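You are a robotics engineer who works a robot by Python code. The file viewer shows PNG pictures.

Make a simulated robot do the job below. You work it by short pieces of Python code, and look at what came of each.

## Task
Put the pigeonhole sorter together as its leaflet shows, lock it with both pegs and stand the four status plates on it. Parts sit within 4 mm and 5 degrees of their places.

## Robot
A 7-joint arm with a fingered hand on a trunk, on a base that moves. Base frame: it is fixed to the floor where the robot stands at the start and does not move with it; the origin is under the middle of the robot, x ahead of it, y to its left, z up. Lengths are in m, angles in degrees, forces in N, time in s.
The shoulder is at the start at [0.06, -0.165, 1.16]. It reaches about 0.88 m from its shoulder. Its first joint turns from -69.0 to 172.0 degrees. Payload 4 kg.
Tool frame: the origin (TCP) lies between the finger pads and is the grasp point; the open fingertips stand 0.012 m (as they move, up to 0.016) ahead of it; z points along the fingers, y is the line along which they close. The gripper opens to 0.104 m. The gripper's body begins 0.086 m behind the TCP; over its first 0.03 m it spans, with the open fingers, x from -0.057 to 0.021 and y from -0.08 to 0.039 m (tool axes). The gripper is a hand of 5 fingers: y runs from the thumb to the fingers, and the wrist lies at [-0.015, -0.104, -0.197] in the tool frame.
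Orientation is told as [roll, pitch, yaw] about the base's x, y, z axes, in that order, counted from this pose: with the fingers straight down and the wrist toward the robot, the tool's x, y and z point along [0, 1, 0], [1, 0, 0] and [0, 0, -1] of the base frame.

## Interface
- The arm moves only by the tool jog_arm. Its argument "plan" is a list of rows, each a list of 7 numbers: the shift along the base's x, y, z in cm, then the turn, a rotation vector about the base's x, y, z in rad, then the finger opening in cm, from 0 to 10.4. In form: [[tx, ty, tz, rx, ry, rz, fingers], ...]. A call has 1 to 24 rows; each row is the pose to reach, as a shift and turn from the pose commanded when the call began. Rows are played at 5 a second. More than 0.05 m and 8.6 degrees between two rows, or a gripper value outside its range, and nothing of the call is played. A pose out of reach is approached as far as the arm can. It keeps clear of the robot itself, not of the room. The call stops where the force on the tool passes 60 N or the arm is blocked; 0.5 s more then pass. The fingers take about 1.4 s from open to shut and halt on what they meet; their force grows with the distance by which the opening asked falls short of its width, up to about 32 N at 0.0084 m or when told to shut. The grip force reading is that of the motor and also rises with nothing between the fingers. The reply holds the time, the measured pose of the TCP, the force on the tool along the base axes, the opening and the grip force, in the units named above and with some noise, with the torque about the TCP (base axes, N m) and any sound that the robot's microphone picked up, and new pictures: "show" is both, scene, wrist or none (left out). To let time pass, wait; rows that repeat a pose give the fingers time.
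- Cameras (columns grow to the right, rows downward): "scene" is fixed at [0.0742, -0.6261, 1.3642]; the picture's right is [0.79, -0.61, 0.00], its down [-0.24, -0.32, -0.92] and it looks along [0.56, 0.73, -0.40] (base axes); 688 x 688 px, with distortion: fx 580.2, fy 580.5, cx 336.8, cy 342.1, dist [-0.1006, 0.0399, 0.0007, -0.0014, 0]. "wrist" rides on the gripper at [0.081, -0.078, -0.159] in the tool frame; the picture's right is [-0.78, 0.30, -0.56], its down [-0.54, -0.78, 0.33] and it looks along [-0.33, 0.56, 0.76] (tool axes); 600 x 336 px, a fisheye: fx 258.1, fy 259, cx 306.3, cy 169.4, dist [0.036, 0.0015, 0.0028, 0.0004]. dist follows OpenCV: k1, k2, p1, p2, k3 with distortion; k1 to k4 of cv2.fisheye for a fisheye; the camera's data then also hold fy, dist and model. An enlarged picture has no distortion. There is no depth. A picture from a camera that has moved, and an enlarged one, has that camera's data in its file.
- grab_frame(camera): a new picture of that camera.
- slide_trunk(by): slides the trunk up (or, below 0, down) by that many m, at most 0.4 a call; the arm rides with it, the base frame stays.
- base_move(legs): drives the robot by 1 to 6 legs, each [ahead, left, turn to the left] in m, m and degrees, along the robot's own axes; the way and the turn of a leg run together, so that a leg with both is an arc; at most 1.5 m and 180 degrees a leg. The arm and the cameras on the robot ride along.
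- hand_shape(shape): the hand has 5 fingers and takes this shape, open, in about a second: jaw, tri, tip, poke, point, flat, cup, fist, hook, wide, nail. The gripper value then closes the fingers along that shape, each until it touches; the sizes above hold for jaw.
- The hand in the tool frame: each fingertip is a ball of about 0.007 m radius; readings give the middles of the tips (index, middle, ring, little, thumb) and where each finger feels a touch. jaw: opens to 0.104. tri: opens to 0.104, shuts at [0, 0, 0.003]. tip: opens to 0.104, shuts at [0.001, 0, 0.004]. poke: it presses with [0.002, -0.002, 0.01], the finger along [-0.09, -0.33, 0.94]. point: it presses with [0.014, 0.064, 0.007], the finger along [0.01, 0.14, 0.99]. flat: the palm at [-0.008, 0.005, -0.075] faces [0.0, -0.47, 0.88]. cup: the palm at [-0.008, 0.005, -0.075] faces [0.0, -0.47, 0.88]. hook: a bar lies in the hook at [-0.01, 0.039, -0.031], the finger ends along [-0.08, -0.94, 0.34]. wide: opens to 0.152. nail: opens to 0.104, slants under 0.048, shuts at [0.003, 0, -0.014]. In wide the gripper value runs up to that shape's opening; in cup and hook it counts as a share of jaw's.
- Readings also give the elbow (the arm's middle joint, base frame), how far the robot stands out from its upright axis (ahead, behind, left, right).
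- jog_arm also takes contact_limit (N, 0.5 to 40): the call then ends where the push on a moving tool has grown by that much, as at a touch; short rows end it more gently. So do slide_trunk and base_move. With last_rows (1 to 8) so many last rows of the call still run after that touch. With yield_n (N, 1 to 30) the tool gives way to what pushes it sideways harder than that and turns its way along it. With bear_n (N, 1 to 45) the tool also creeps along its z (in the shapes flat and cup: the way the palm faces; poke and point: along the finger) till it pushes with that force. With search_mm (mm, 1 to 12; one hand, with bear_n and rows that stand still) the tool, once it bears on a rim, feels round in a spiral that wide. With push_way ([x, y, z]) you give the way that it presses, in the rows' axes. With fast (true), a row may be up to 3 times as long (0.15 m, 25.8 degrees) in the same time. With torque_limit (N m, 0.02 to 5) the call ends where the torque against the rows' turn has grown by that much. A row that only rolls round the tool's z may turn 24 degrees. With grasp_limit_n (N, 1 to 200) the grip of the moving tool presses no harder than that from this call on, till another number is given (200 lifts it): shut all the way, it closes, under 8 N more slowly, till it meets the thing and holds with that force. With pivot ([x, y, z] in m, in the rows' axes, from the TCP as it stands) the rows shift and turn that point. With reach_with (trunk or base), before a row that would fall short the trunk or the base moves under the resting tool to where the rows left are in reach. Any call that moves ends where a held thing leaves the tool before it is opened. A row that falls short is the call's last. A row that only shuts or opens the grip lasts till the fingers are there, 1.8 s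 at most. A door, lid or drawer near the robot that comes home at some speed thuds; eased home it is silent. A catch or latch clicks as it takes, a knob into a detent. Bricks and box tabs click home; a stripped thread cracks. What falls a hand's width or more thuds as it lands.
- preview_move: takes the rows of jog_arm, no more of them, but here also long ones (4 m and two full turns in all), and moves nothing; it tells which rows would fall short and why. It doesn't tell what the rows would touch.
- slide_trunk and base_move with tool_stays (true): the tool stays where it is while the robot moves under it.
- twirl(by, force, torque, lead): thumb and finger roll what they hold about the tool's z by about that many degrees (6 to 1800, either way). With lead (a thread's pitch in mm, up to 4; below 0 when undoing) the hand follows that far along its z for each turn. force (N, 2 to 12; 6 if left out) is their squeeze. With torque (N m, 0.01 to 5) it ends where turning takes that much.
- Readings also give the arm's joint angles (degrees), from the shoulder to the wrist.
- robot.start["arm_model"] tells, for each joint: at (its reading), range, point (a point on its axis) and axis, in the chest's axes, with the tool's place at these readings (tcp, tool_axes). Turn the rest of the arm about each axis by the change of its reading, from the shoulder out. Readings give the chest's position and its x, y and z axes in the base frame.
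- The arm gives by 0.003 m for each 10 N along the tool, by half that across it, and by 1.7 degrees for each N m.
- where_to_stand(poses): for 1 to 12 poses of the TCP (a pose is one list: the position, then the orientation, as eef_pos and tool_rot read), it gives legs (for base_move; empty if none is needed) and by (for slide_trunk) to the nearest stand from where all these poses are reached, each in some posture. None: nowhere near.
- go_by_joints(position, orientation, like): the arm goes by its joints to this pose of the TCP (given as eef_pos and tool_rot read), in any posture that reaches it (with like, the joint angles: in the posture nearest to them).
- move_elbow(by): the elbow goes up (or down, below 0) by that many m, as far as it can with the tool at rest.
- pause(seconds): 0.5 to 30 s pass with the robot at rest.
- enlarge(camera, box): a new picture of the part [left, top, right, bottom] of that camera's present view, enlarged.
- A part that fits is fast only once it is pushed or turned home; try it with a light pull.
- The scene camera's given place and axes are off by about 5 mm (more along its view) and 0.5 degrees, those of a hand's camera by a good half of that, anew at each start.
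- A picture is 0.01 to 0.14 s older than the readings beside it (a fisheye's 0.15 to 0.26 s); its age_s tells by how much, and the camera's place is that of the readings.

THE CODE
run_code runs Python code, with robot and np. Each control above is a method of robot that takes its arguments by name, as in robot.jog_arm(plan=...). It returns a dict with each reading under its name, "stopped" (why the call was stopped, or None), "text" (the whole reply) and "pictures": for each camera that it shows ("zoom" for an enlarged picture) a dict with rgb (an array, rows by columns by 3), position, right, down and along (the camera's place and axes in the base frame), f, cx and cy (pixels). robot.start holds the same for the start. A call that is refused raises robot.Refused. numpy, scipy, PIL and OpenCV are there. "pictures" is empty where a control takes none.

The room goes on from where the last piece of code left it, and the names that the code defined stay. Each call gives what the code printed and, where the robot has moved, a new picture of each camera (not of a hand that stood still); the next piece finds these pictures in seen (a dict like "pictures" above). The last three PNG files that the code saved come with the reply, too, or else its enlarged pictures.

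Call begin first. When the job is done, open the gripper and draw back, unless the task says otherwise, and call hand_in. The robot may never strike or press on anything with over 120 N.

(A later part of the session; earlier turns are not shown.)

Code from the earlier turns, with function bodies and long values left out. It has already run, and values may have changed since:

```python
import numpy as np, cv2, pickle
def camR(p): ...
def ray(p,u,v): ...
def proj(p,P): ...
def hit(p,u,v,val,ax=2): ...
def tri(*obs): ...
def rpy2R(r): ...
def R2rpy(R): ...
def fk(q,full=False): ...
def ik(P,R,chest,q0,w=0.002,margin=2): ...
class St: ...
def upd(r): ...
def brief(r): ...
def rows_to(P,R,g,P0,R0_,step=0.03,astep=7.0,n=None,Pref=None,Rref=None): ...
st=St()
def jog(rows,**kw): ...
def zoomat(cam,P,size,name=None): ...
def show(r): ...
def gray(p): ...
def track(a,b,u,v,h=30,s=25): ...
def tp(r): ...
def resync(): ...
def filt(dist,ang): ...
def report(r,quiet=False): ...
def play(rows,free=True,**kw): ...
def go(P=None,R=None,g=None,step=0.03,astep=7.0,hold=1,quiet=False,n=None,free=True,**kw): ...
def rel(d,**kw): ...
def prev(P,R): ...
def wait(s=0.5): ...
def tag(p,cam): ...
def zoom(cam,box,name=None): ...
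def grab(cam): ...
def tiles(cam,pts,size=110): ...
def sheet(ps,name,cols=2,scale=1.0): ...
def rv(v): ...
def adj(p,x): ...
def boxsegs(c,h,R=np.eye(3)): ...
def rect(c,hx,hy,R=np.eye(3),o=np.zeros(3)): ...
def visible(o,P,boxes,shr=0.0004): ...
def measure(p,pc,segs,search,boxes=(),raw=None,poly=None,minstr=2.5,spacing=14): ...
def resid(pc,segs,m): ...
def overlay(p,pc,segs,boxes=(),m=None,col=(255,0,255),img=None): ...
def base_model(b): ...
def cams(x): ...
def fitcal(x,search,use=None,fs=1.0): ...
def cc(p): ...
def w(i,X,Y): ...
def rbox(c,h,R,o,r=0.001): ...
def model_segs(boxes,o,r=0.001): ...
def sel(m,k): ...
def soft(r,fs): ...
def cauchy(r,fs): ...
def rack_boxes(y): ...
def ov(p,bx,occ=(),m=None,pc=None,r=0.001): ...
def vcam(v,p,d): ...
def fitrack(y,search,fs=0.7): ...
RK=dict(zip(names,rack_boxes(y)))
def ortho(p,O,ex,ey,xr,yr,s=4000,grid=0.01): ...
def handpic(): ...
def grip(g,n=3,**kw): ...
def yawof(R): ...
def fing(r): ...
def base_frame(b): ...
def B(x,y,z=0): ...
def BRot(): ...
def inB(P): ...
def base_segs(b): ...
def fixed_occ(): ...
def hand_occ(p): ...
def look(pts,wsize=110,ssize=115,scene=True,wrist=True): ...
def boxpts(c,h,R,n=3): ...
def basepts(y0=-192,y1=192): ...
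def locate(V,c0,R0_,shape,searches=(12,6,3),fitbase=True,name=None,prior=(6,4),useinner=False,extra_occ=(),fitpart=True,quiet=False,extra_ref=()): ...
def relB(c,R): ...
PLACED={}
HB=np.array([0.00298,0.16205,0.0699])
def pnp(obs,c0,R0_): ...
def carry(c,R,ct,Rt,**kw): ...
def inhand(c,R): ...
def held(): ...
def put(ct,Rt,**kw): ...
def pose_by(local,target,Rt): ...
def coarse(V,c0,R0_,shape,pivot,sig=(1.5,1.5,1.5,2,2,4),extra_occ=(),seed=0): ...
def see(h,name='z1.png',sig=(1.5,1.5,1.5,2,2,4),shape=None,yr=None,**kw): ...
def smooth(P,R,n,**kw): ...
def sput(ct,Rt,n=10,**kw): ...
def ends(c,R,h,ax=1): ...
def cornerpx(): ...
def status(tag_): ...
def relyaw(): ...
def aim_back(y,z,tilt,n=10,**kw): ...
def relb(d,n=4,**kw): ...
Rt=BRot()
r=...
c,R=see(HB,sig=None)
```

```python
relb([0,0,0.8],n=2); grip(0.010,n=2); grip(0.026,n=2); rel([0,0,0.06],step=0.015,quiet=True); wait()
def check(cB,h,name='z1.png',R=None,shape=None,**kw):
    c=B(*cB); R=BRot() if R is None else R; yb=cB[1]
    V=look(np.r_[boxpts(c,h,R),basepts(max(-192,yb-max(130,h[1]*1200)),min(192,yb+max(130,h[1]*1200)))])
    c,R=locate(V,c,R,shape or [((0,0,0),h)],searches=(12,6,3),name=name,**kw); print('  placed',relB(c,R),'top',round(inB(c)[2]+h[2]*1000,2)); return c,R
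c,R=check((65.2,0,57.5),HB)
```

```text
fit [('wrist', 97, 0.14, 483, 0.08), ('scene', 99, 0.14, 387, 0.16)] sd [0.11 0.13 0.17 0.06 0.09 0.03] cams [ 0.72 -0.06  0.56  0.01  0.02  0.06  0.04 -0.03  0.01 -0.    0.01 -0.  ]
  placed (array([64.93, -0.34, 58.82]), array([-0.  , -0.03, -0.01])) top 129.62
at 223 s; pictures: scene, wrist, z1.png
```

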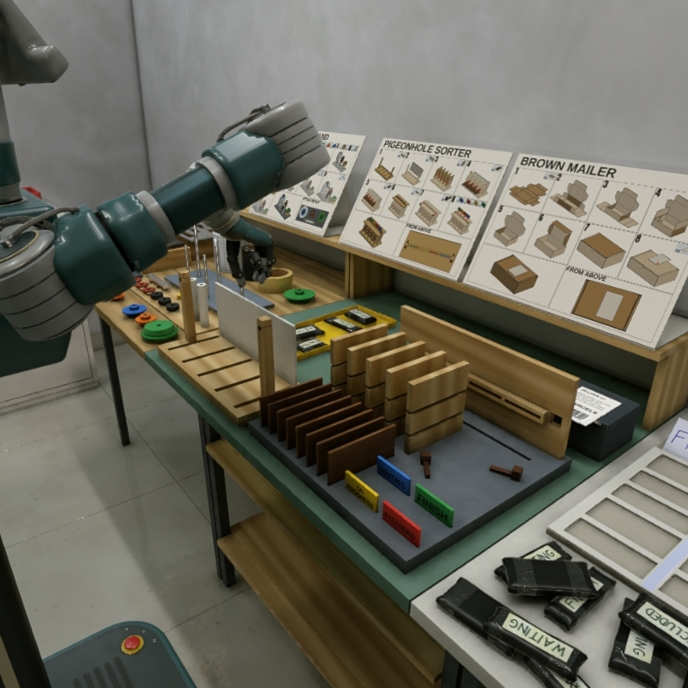

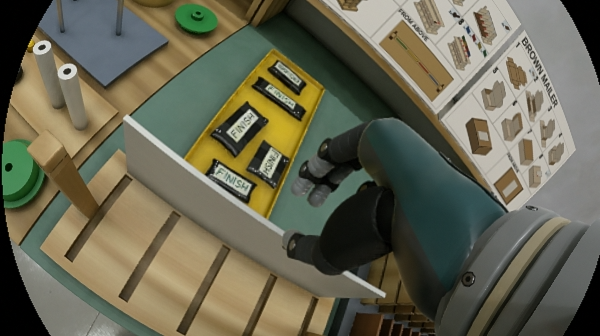

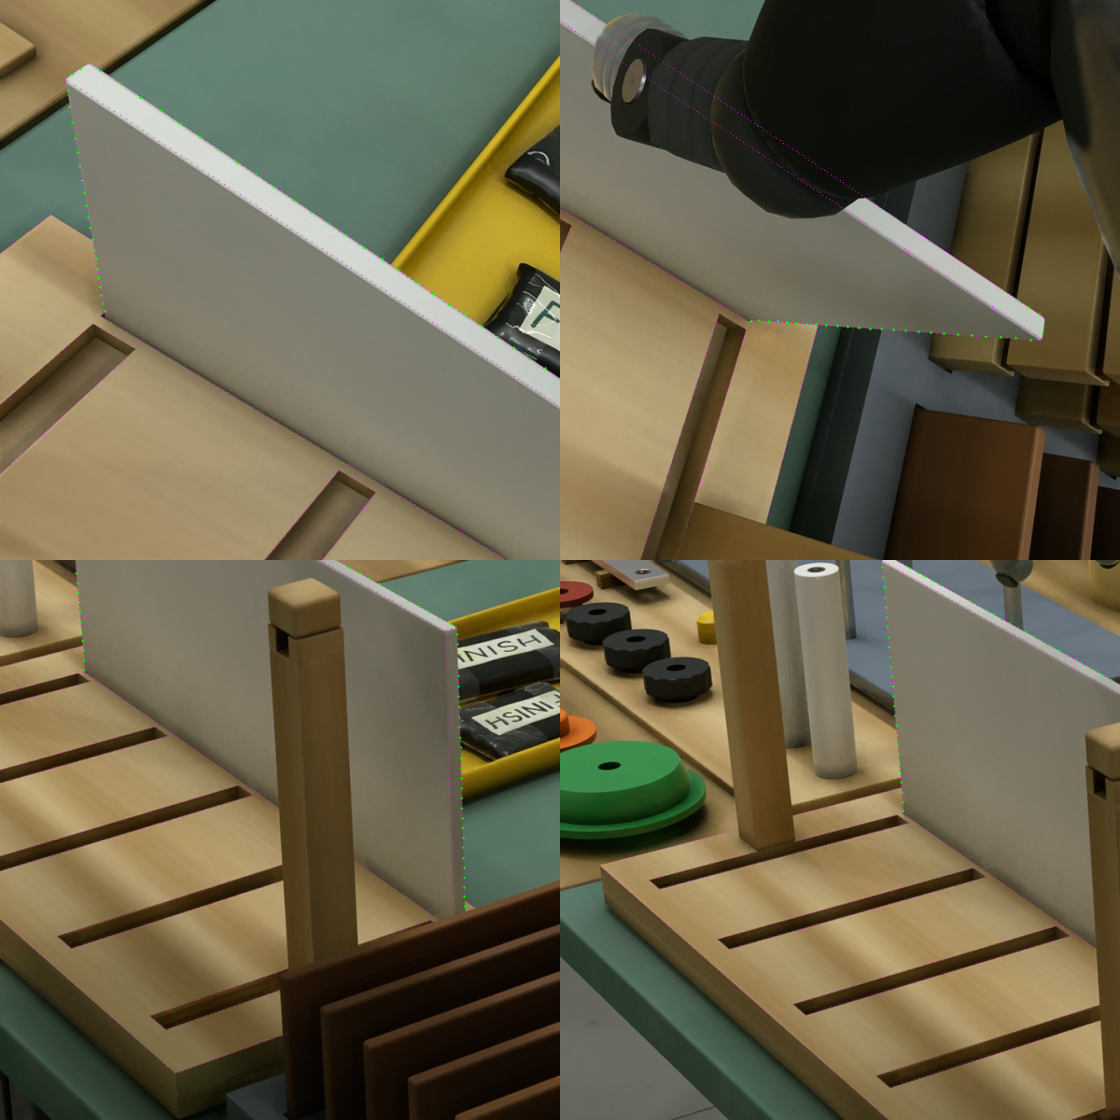

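```python
lib9 = r'''
HD=np.array([0.0625,0.006,0.0711])
DSH=[((0,0,(a+b)/2000-0.0711),(0.0625,0.006,(b-a)/2000)) for a,b in((0,47.0),(52.7,88.0),(93.7,142.2))]
def touch(r): return [l for l in r['text'].split('\n') if l.startswith('touch')]
def see(h,name='z1.png',sig=(1.5,1.5,1.5,2,2,4),shape=None,yr=None,searches=(12,6,3),**kw):
    shape=shape or [((0,0,0),h)]
    c,R=held(); yb=inB(c)[1]; yr=yr or (max(-192,yb-max(130,h[1]*1200)),min(192,yb+max(130,h[1]*1200)))
    V=look(np.r_[boxpts(c,h,R),basepts(*yr)]); see.V=V
    if sig is not None: c,R=coarse(V,c,R,shape,st.C,sig); print('  coarse',relB(c,R),round(coarse.q,2))
    c,R=locate(V,c,R,shape,searches=searches,name=name,**kw); inhand(c,R); print('  part',relB(c,R)); return c,R
def div_reach(n,off):
    c,h,R=RK[n]; top=c[2]+h[2]; R=rv([0,0,yawof(R)]); cd=np.array([c[0],c[1],top-HD[2]])
    Pg=cd+R@[off,0,HD[2]-0.009]; Rg=R@rpy2R([0,0,90])
    go([st.C[0],st.C[1],max(st.C[2],1.04)],quiet=True)
    t=prev([Pg[0],Pg[1],1.04],Rg)
    assert t.startswith('every'),t
    go([Pg[0],Pg[1],1.04],Rg,g=0.026,quiet=True); go(Pg+[0,0,0.035],Rg,quiet=True,hold=2)
    r=go(Pg,Rg,step=0.006,contact_limit=4); assert not r['stopped']
    return cd,R
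def div_lift(n,cd,R,F=20):
    grip(0.017,n=2); grip(0.0,n=3,grasp_limit_n=F); r=wait(0.5); fing(r); print(touch(r)); inhand(cd,R)
    r=rel([0,0,0.020],step=0.003,free=False,quiet=True); r=wait(0.5); print('  F',r['mean force']); assert not r['stopped'] and r['mean force'][2]>-4
    RK.pop(n)
    r=rel([0,0,0.175],step=0.015,quiet=True); assert not r['stopped']
'''
open('lib9.py','w').write(lib9); exec(lib9)
PLACED['back']=((65.1,0,58.8),(3,162,70.8))
cd,Rd=div_reach('d1',0.036)
a=zoomat('scene',st.C,110); b=zoomat('wrist',st.C,150); sheet([a,b],'z1.png')
```

```text
t 230.1 P [0.7364, 0.1109, 0.9433] rpy [-0.1, 0.4, 89.0] F [-0.8, -0.1, 1.3] M [0.02, -0.01, 0.0] w 0.0255 gf 0.1 q [88.6, 37.9, -90.0, 68.8, 121.6, -70.4, -64.1]
at 230 s; pictures: scene, wrist, z1.png
```

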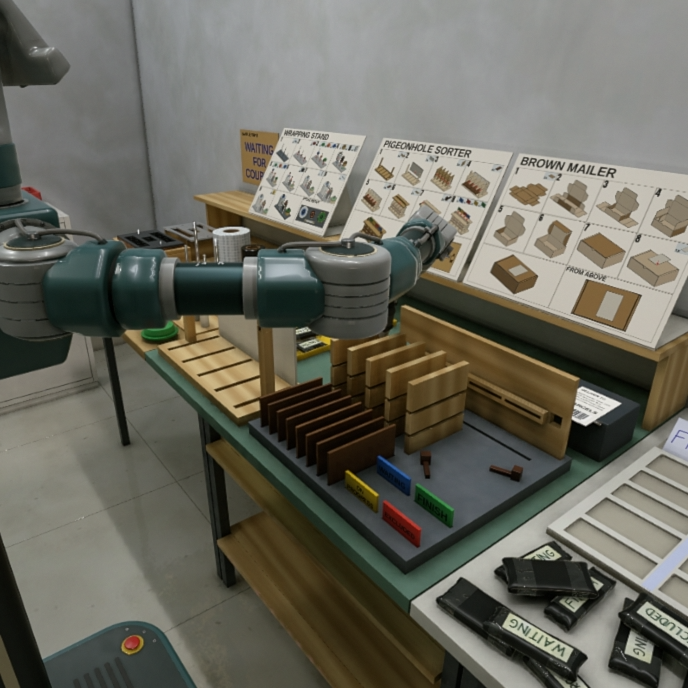

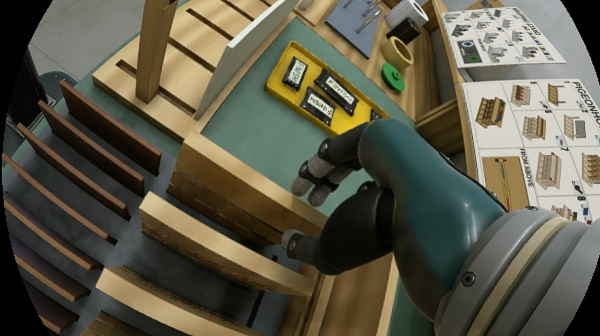

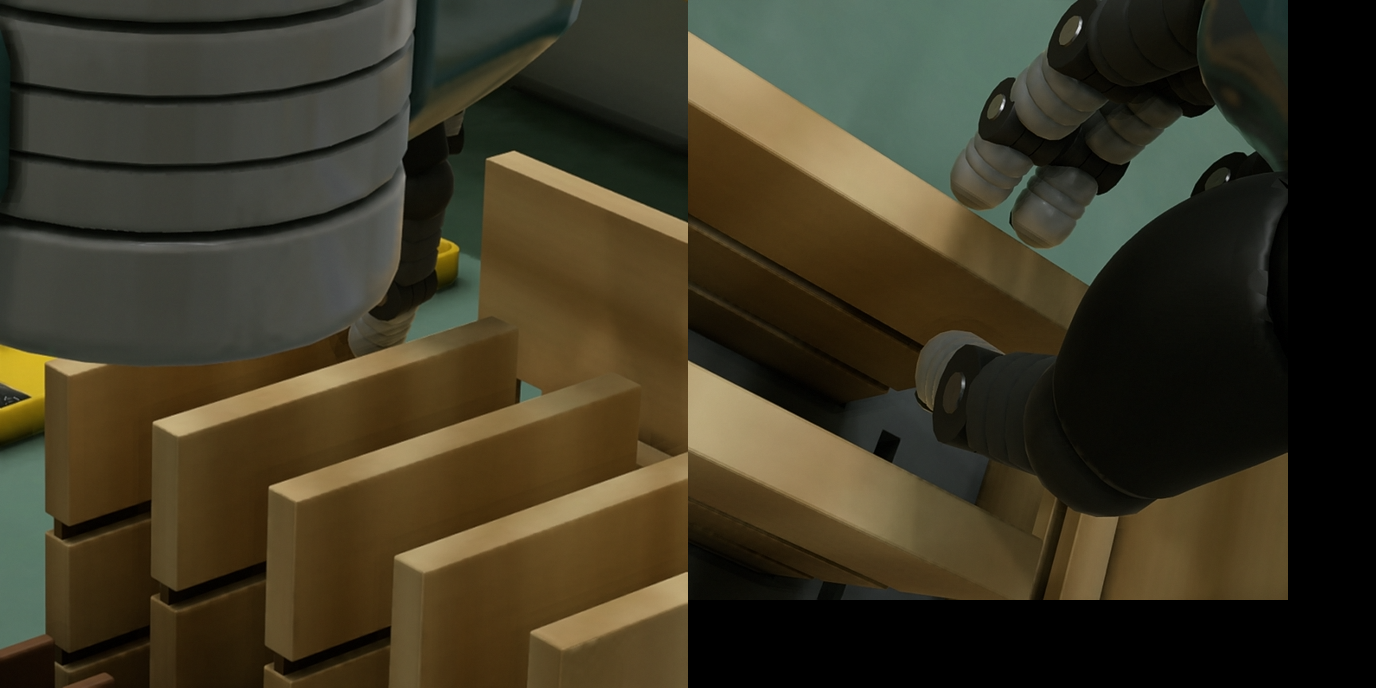

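```python
div_lift('d1',cd,Rd)
r=upd(robot.slide_trunk(by=0.10,tool_stays=True)); resync(); brief(r); print(r['elbow'])
cT=B(-4-15,156-14,71.1+15); c,R=held()
put([cT[0],cT[1],c[2]],BRot(),step=0.02); wait()
c,R=see(HD,shape=DSH,sig=(2,2,2,3,4,4)); print(ends(c,R,HD,0)); print(st.r['elbow'])
```

```text
w 0.0085 gf 19.9 tips [[0.0074, 0.0116, 0.0048], [-0.0085, 0.0107, 0.0034], [-0.0245, -0.0063, -0.0654], [-0.037, -0.0057, -0.0706], [-0.0001, -0.0111, 0.0021]] [] meanF [-0.03, 0.27, 0.02] M [0.03, 0.02, 0.03]
['touch: [[0.0083, 0.0057, 0.0046], [-0.0091, 0.0062, 0.0036], -, -, [-0.0004, -0.006, 0.0016]]']
  F [-0.22, 0.02, -0.95]
t 240.6 P [0.7375, 0.1128, 1.1377] rpy [0.0, 0.1, 88.5] F [0.6, -0.3, -1.6] M [0.01, -0.06, 0.0] w 0.009 gf 19.8 q [97.0, 37.0, -88.0, 67.0, 123.8, -78.2, -59.2]   
[0.4636, -0.1347, 1.2929]
t 245.6 P [0.5736, 0.508, 1.1377] rpy [0.3, -0.3, 89.4] F [0.5, 0.2, -1.2] M [0.04, -0.04, 0.0] w 0.0086 gf 19.9 q [104.4, -2.5, -94.3, 78.0, 112.5, -51.6, -12.3]   
  coarse (array([-12.75, 141.72, 251.03]), array([ 0.09, -5.48, -0.67])) 0.84
  fit [('wrist', 282, 0.26, 438, 0.1), ('scene', 192, 0.8, 233, 0.18)] sd [0.2  0.36 0.17 0.09 0.07 0.06] cams [ 1.19  0.68 -0.34 -0.01  0.1  -0.08 -0.22 -0.06  0.53 -0.01  0.    0.02]
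  part (array([-12.16, 141.85, 248.05]), array([-0.84, -5.63, -1.13]))
(array([ 56.99, 139.56, 183.44]), array([-67.38, 141.93, 171.16]))
[0.5085, 0.0891, 1.3373]
at 246 s; pictures: scene, wrist, z1.png
```

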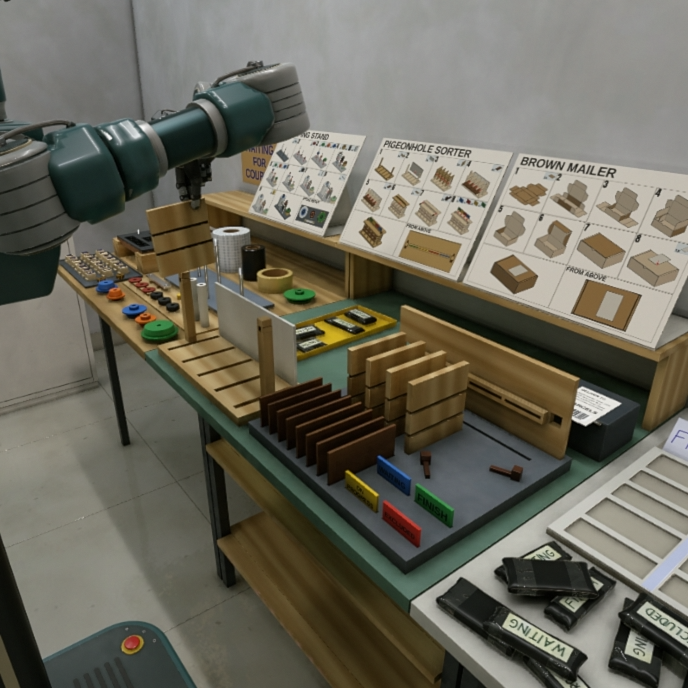

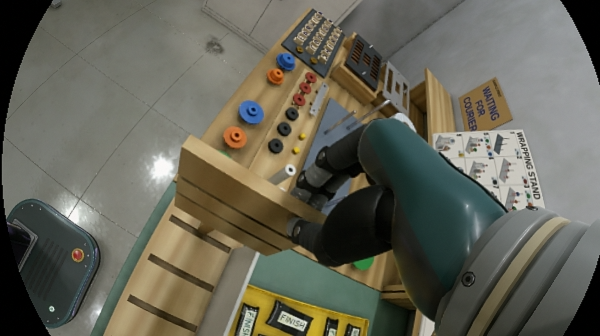

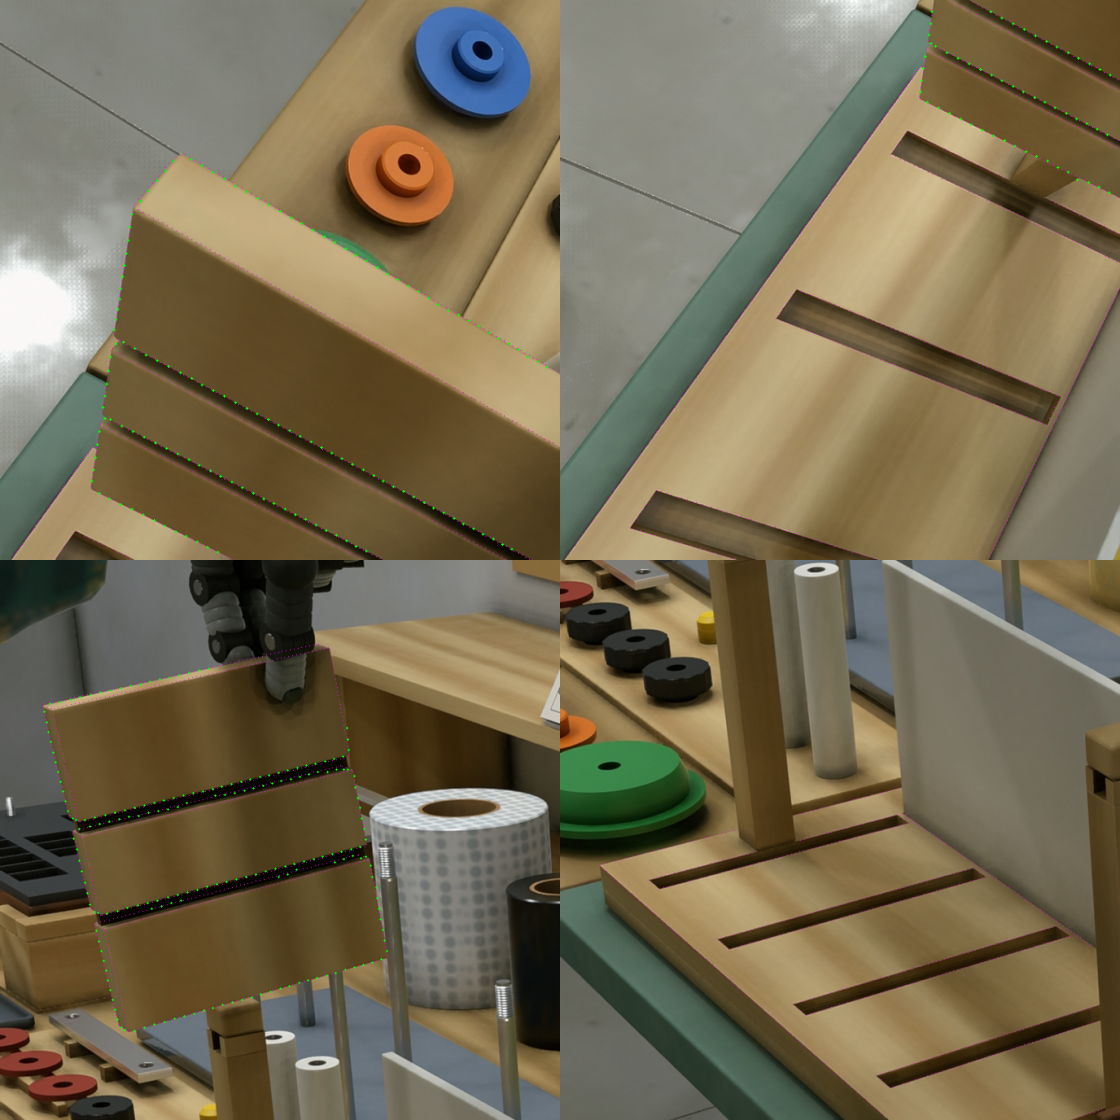

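```python
src=open('lib7.py').read()
i=src.index('def locate('); j=src.index('def relB')
s=src[i:j]
s=s.replace("extra_ref=()):","extra_ref=(),npar=0):").replace("x=np.zeros(6+6*nV)","x=np.zeros(6+6*nV+npar)")
s=s.replace("for a,h in shape]","for a,h in (shape(x[-npar:]) if npar else shape)]")
s=s.replace("for v in V])\n        fs","for v in V]+[[1.5]*npar])\n        fs")
open('lib10.py','w').write(s); exec(s)
def dshape(e):
    hx,hy,H,g1,g2,gw=np.array([62.5,6,142.2,49.85,90.85,5.7])+e
    out=[((0,0,((a+b)/2-H/2)/1000),(hx/1000,hy/1000,(b-a)/2000)) for a,b in((0,g1-gw/2),(g1+gw/2,g2-gw/2),(g2+gw/2,H))]
    return out+[((0,0,(g-H/2)/1000),(hx/1000-0.0002,0.002,0.006)) for g in(g1,g2)]
c1,R1=locate(see.V,c,R,dshape,searches=(5,3,3),npar=6,name='z1.png'); e=locate.x[-6:]; print(np.array([62.5,6,142.2,49.85,90.85,5.7])+e, relB(c1,R1))
DSH=dshape(e); HD=np.array([DSH[0][1][0],DSH[0][1][1],(142.2+e[2])/2000])
inhand(c1,R1); wait(3); c,R=see(HD,shape=DSH,sig=None)
```

```text
fit [('wrist', 287, 0.08, 438, 0.11), ('scene', 158, 0.13, 233, 0.2)] sd [0.22 0.37 0.19 0.1  0.07 0.06] cams [ 0.53  0.77 -0.41 -0.02  0.04 -0.05 -0.13 -0.24 -0.01  0.    0.    0.02  0.04  0.07 -0.22  0.5   0.51  0.09]
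[ 62.5376   6.0705 141.9757  50.3514  91.3612   5.7913] (array([-12.26, 141.53, 248.04]), array([-0.72, -5.69, -1.1 ]))
  fit [('wrist', 309, 0.11, 448, 0.09), ('scene', 156, 0.06, 233, 0.18)] sd [0.2  0.35 0.16 0.08 0.06 0.06] cams [ 0.6   0.68 -0.47 -0.01  0.05 -0.03 -0.13 -0.24 -0.03  0.    0.    0.01]
  part (array([-12.93, 140.97, 248.27]), array([-0.5 , -5.31,  0.15]))
at 249 s; pictures: scene, wrist, z1.png
```

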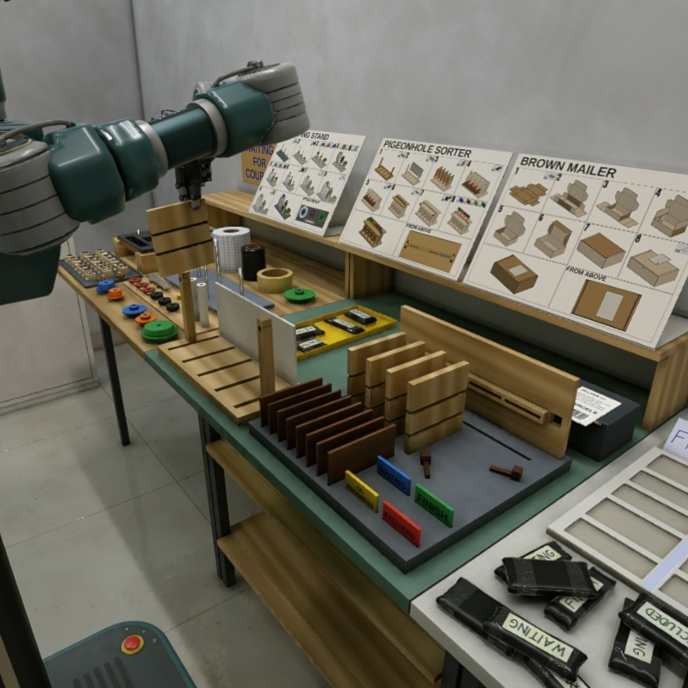

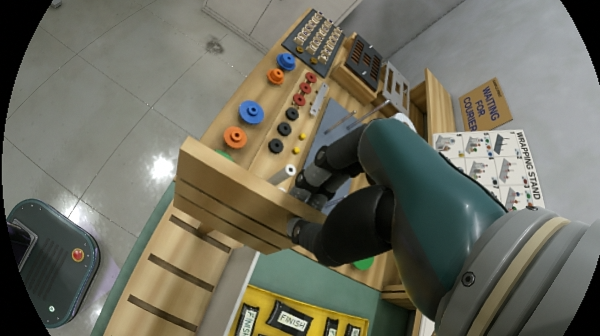

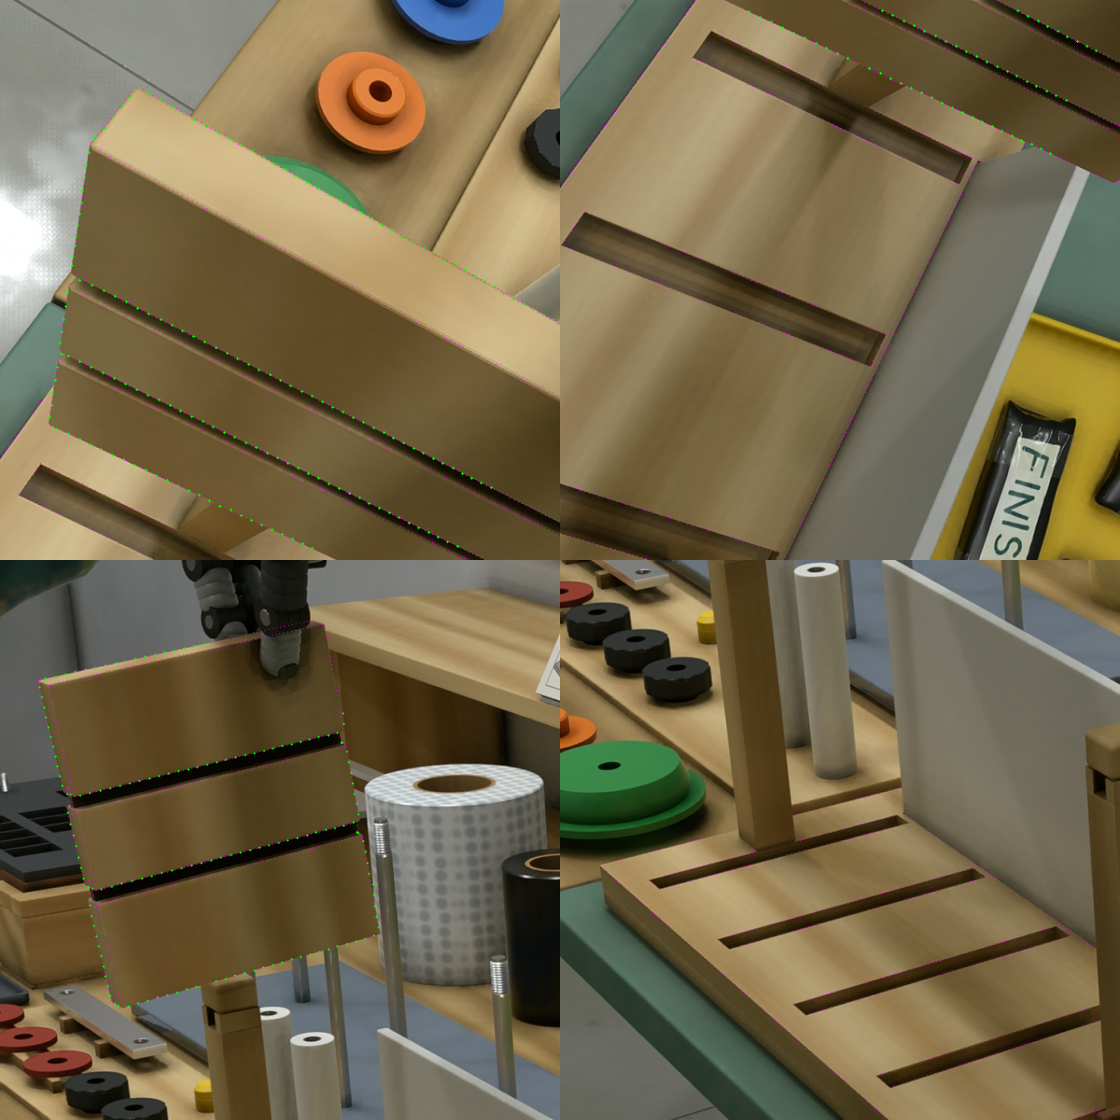

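```python
lib11 = r'''
def div_pose(x,y,z,tilt):
    Rt=BRot()@rv([0,tilt,0]); return pose_by(HD*[-1,0,-1],B(x,y,z),Rt),Rt
def dsee(sig=None,**kw):
    c,R=see(HD,shape=DSH,sig=sig,**kw); a,b=ends(c,R,HD,0); print('  front',b,'rear',a); return b,a
def relb(d,n=4,w=0.7,**kw):
    r=smooth(st.C+BRot()@np.array(d)/1000,st.CR,n,free=False,**kw); return wait(w) if w else r
'''
open('lib11.py','w').write(lib11); exec(lib11)
c,R=held(); ct,Rt=div_pose(-69,146,175,-2); put(ct,Rt,step=0.01,astep=2)
ct,Rt=div_pose(-69,146,60,-2); put(ct,Rt,step=0.015)
ct,Rt=div_pose(-69,146,8,-2); r=put(ct,Rt,step=0.006,contact_limit=3); wait(1)
f,b=dsee(sig=(1.5,1.5,1.5,1,1,1.5))
a=zoomat('scene',st.C,70); b=zoomat('wrist',st.C,150); sheet([a,b],'z2.png')
```

```text
t 249.9 P [0.5813, 0.5113, 1.1357] rpy [3.4, -0.5, 89.6] F [0.5, 0.5, -0.6] M [0.0, -0.02, 0.01] w 0.0085 gf 20.3 q [102.0, -3.7, -92.7, 73.2, 115.1, -54.4, -15.7]   
t 252.0 P [0.582, 0.5143, 1.0229] rpy [3.4, -0.5, 89.6] F [0.2, -0.3, -1.2] M [-0.01, -0.02, -0.03] w 0.0076 gf 20.2 q [88.7, -3.9, -93.9, 73.9, 102.2, -50.0, -15.4]   
t 254.5 P [0.5829, 0.5111, 0.9678] rpy [3.4, -0.4, 89.6] F [-1.0, -0.1, -0.8] M [-0.03, -0.03, 0.01] w 0.0074 gf 20.3 q [80.8, -3.9, -93.4, 72.2, 95.4, -48.9, -17.1]   
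  coarse (array([ -6.14, 143.97,  79.98]), array([-1.97, -4.1 , -0.42])) 0.75
  fit [('wrist', 230, 0.12, 133, 0.11), ('scene', 236, 0.19, 301, 0.16)] sd [0.11 0.15 0.11 0.09 0.07 0.07] cams [ 0.5   0.94 -0.14  0.1  -0.02  0.05 -0.02 -0.21 -0.13  0.   -0.    0.02]
  part (array([ -5.62, 142.93,  78.49]), array([-2.41, -4.27, -1.09]))
  front [-62.72 140.99   3.09] rear [ 61.98 138.8   12.44]
at 256 s; pictures: scene, wrist, z1.png, z2.png
```

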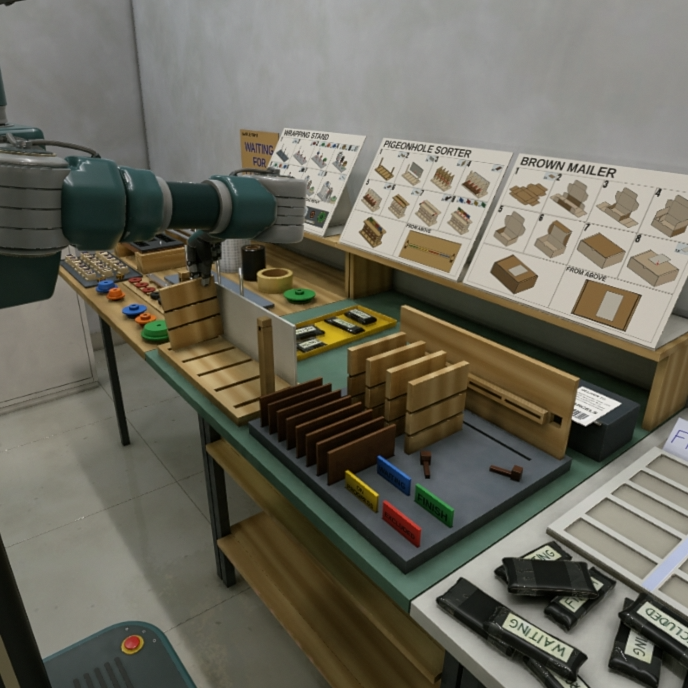

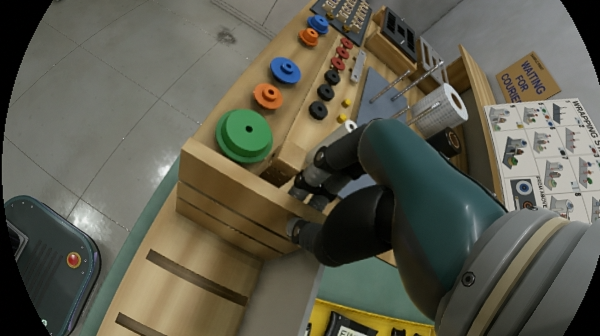

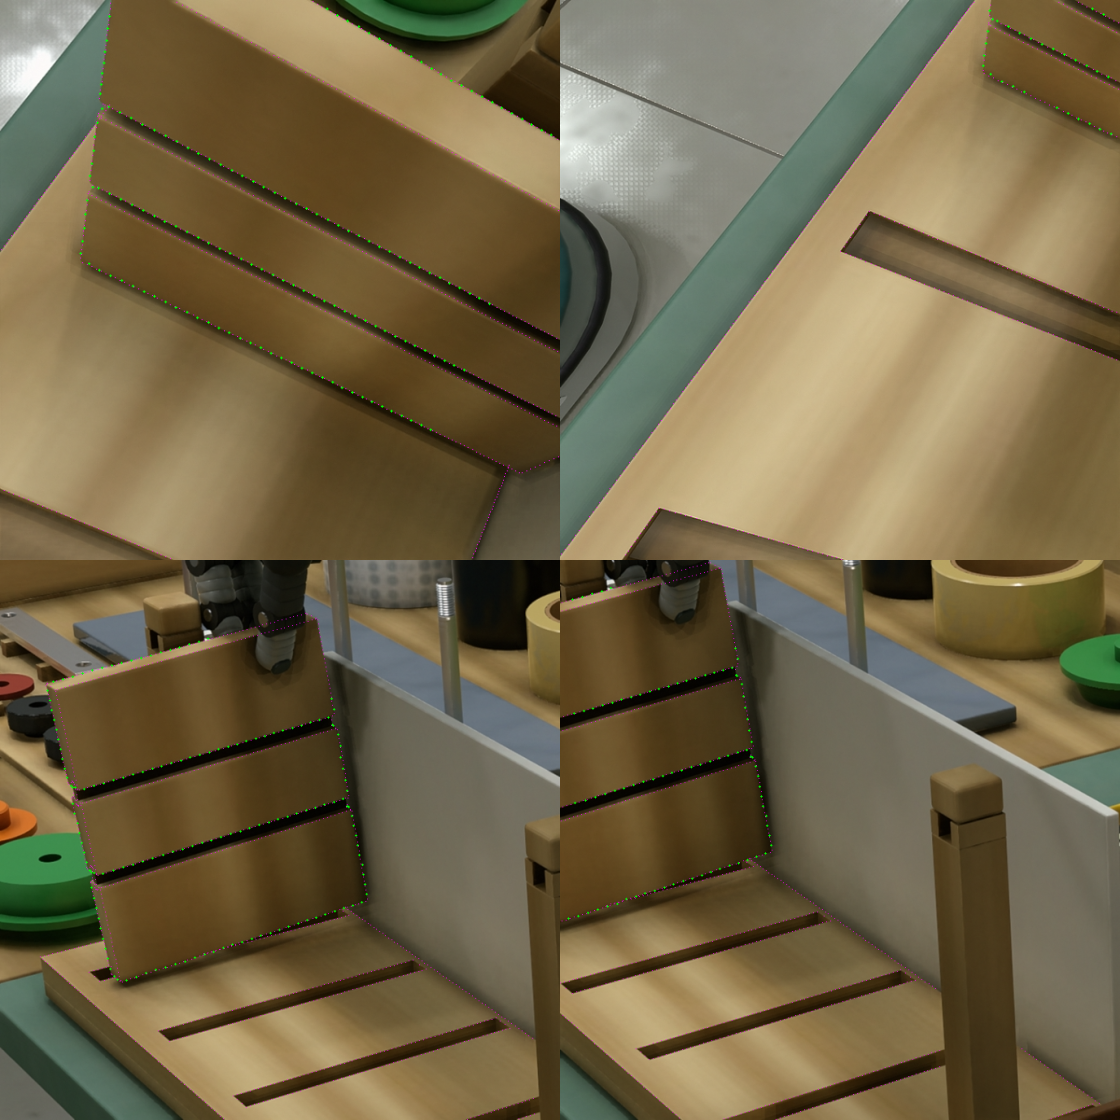

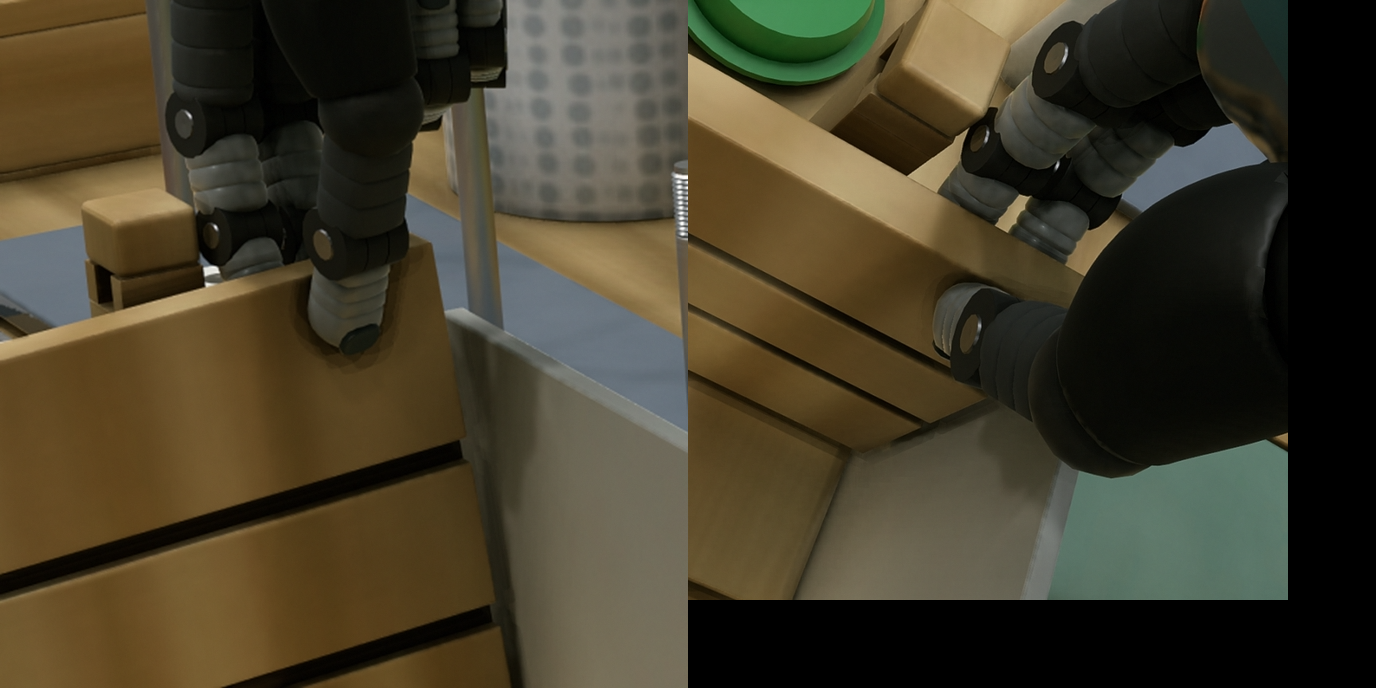

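```python
fing(st.r); print(inB(st.C))
sput(*div_pose(-66,147,4,-1.5),n=8,free=False); wait(0.5); f,b=dsee(); print(inB(st.C))
r=sput(*div_pose(-65.5,155,2.5,-1.5),n=8,free=False); fing(wait(0.7)); f,b=dsee()
a=zoomat('scene',st.C,70); b=zoomat('wrist',st.C,150); sheet([a,b],'z2.png',scale=0.7)
```

```text
w 0.0074 gf 20.9 tips [[0.0088, 0.011, 0.0034], [-0.0088, 0.0101, 0.0042], [-0.0243, -0.0037, -0.0658], [-0.0366, -0.0055, -0.0706], [0.0002, -0.0115, 0.0021]] [] meanF [0.26, 0.06, -1.29] M [-0.01, -0.02, 0.01]
[ 25.2045 145.5276 143.9071]
  fit [('wrist', 183, 0.28, 106, 0.17), ('scene', 232, 0.13, 316, 0.19)] sd [0.11 0.16 0.11 0.1  0.07 0.08] cams [-1.02 -0.92  0.25  0.06 -0.02  0.07 -0.17 -0.13  0.2   0.   -0.01  0.  ]
  part (array([ -7.91, 147.36,  78.18]), array([ 0.69, -0.24, -1.23]))
  front [-70.13 149.56   6.94] rear [ 54.91 146.87   7.44]
[ 28.582  147.5182 140.5164]
  w 0.0089 gf 19.9 tips [[0.0078, 0.0115, 0.0028], [-0.0078, 0.0104, 0.0032], [-0.0243, -0.0037, -0.0658], [-0.0366, -0.0055, -0.0706], [0.0002, -0.0115, 0.0021]] [] meanF [-0.24, -0.37, -1.21] M [0.02, -0.06, -0.01]
  fit [('wrist', 207, 0.74, 112, 0.14), ('scene', 232, 0.25, 313, 0.13)] sd [0.12 0.17 0.12 0.1  0.08 0.11] cams [-0.43  0.41 -0.4  -0.02  0.02 -0.02 -0.08 -0.33 -0.55  0.01 -0.01  0.01]
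  part (array([ -4.35, 155.76,  74.84]), array([-0.12, -2.13,  1.39]))
  front [-64.18 154.12   1.58] rear [ 60.77 157.16   6.23]
at 260 s; pictures: scene, wrist, z1.png, z2.png
```

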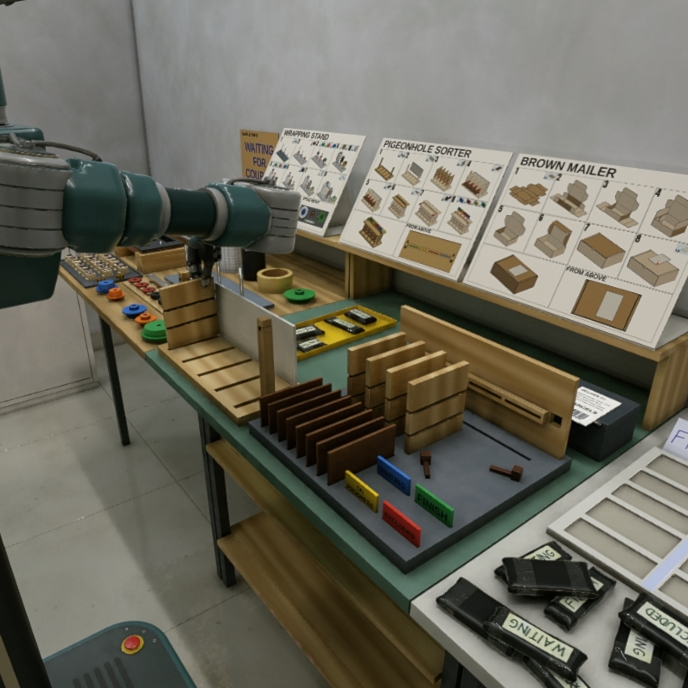

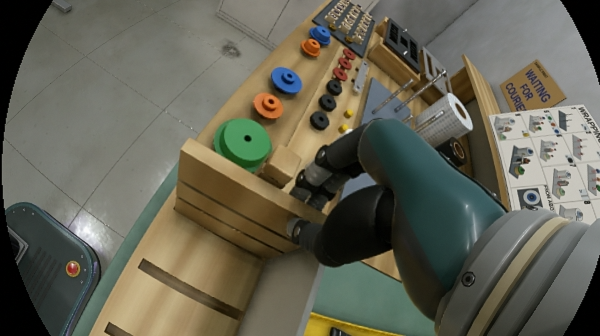

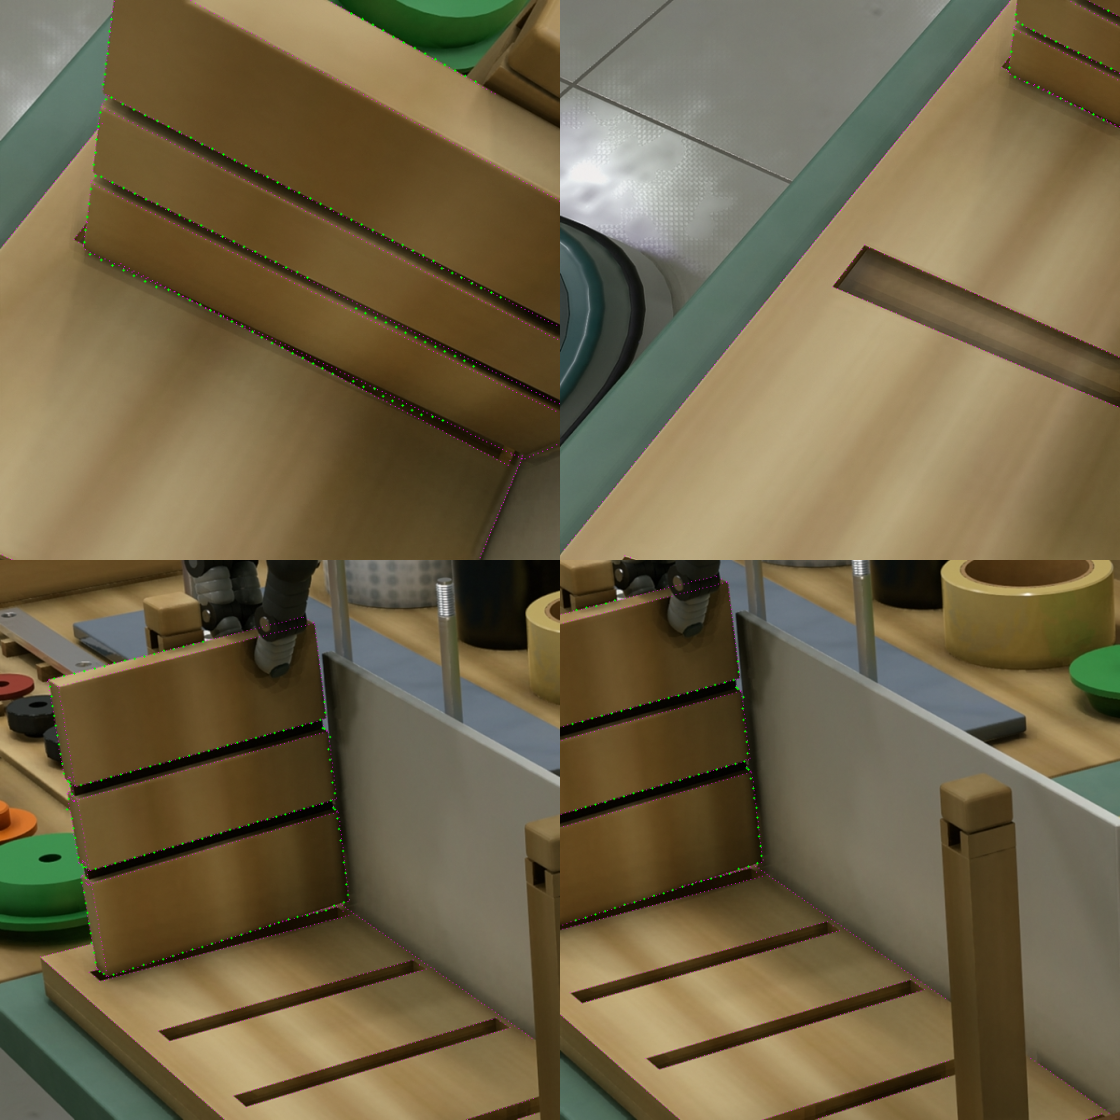

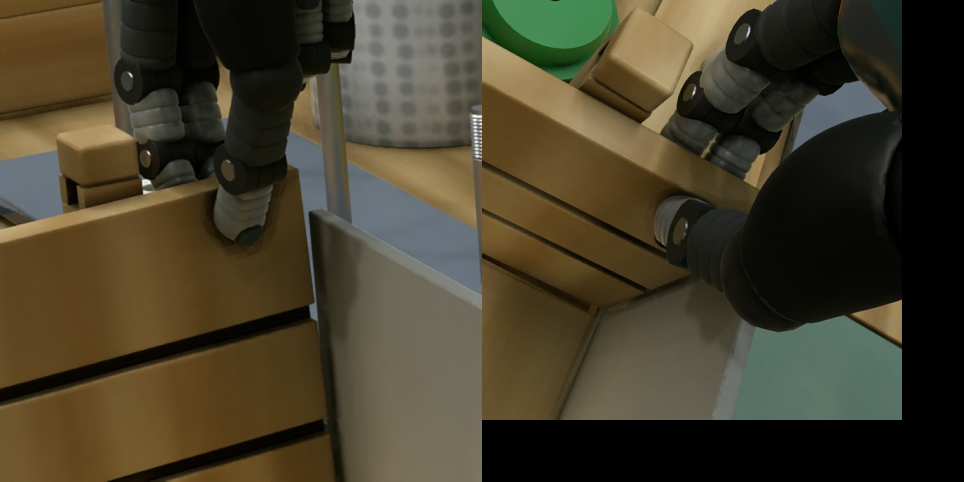

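```python
r=sput(*div_pose(-65.3,156,1.0,-2),n=6,free=False); r=relb([0,0,-3],n=5); fing(r); f,b=dsee()
```

```text
w 0.0073 gf 20.3 tips [[0.0094, 0.0107, 0.0031], [-0.0106, 0.0099, 0.0043], [-0.0243, -0.0037, -0.0658], [-0.0366, -0.0055, -0.0706], [-0.0016, -0.0112, 0.0022]] [] meanF [-0.25, -0.03, -1.42] M [0.0, -0.03, 0.01]
  fit [('wrist', 185, 0.1, 112, 0.06), ('scene', 199, 0.16, 287, 0.16)] sd [0.11 0.14 0.12 0.1  0.07 0.07] cams [-0.03  0.5   0.37 -0.02  0.09  0.03  0.03 -0.12 -0.32 -0.    0.    0.02]
  part (array([ -3.98, 156.6 ,  70.17]), array([-0.15, -3.04,  0.05]))
  front [-62.66 156.36  -4.04] rear [ 62.24 156.47   2.61]
at 264 s; pictures: scene, wrist, z1.png
```

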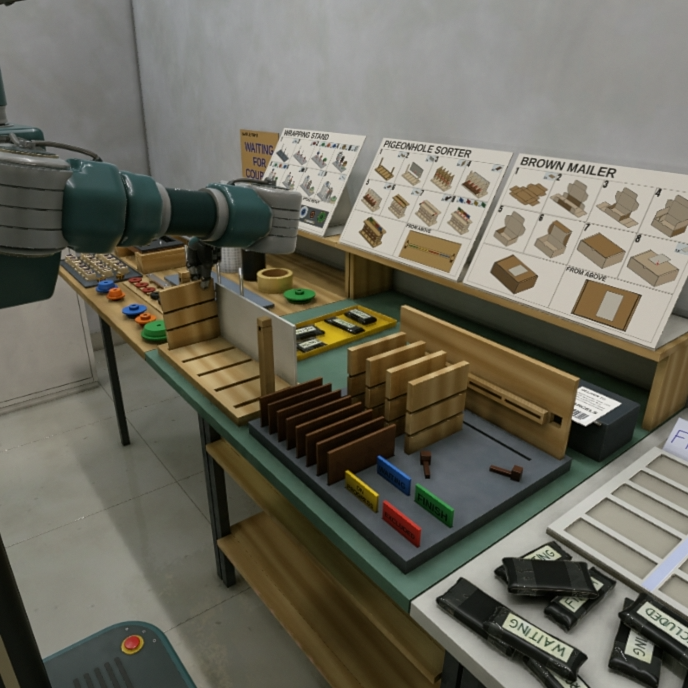

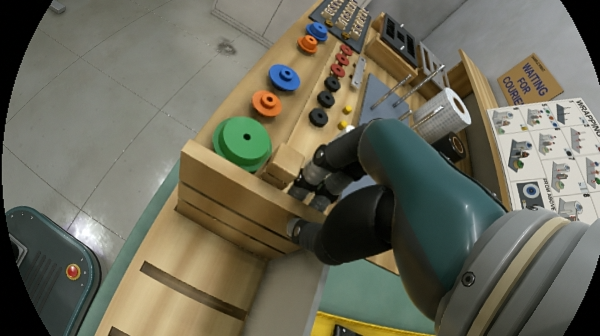

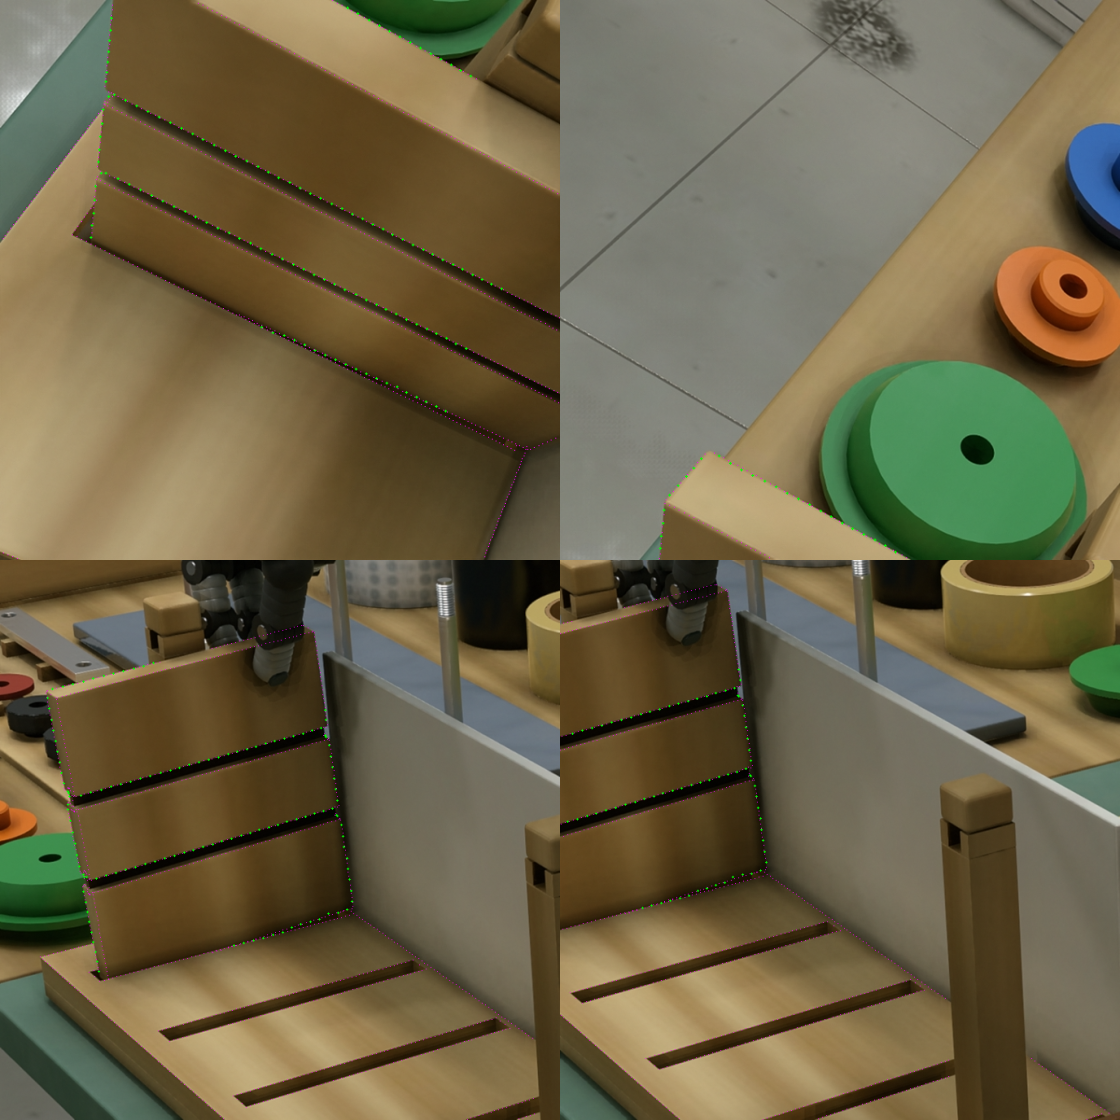

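```python
r=sput(*div_pose(-68,156.2,-4,-2.2),n=6,free=False); fing(wait(0.5))
r=relb([0,0,-3.5],n=5); fing(r); f,b=dsee()
```

```text
w 0.0085 gf 20.8 tips [[0.0094, 0.0107, 0.0031], [-0.0093, 0.0121, 0.0039], [-0.0243, -0.0037, -0.0658], [-0.0366, -0.0055, -0.0706], [-0.0002, -0.0106, 0.002]] [] meanF [-0.23, 0.18, -1.42] M [-0.03, -0.03, -0.01]
  w 0.0085 gf 20.1 tips [[0.0094, 0.0107, 0.0031], [-0.0091, 0.0098, 0.0029], [-0.0243, -0.0037, -0.0658], [-0.0366, -0.0055, -0.0706], [-0.0002, -0.0106, 0.002]] [] meanF [0.11, 0.03, -1.14] M [-0.01, -0.04, 0.03]
  fit [('wrist', 173, 0.09, 104, 0.09), ('scene', 118, 0.12, 146, 0.19)] sd [0.12 0.15 0.15 0.11 0.08 0.07] cams [-0.03  0.82  0.53 -0.01  0.06  0.04  0.   -0.02 -0.12 -0.    0.    0.01]
  part (array([ -7.52, 155.36,  65.63]), array([ 0.47, -3.41,  0.11]))
  front [-65.73 155.83  -8.95] rear [ 59.13 156.05  -1.51]
at 268 s; pictures: scene, wrist, z1.png
```

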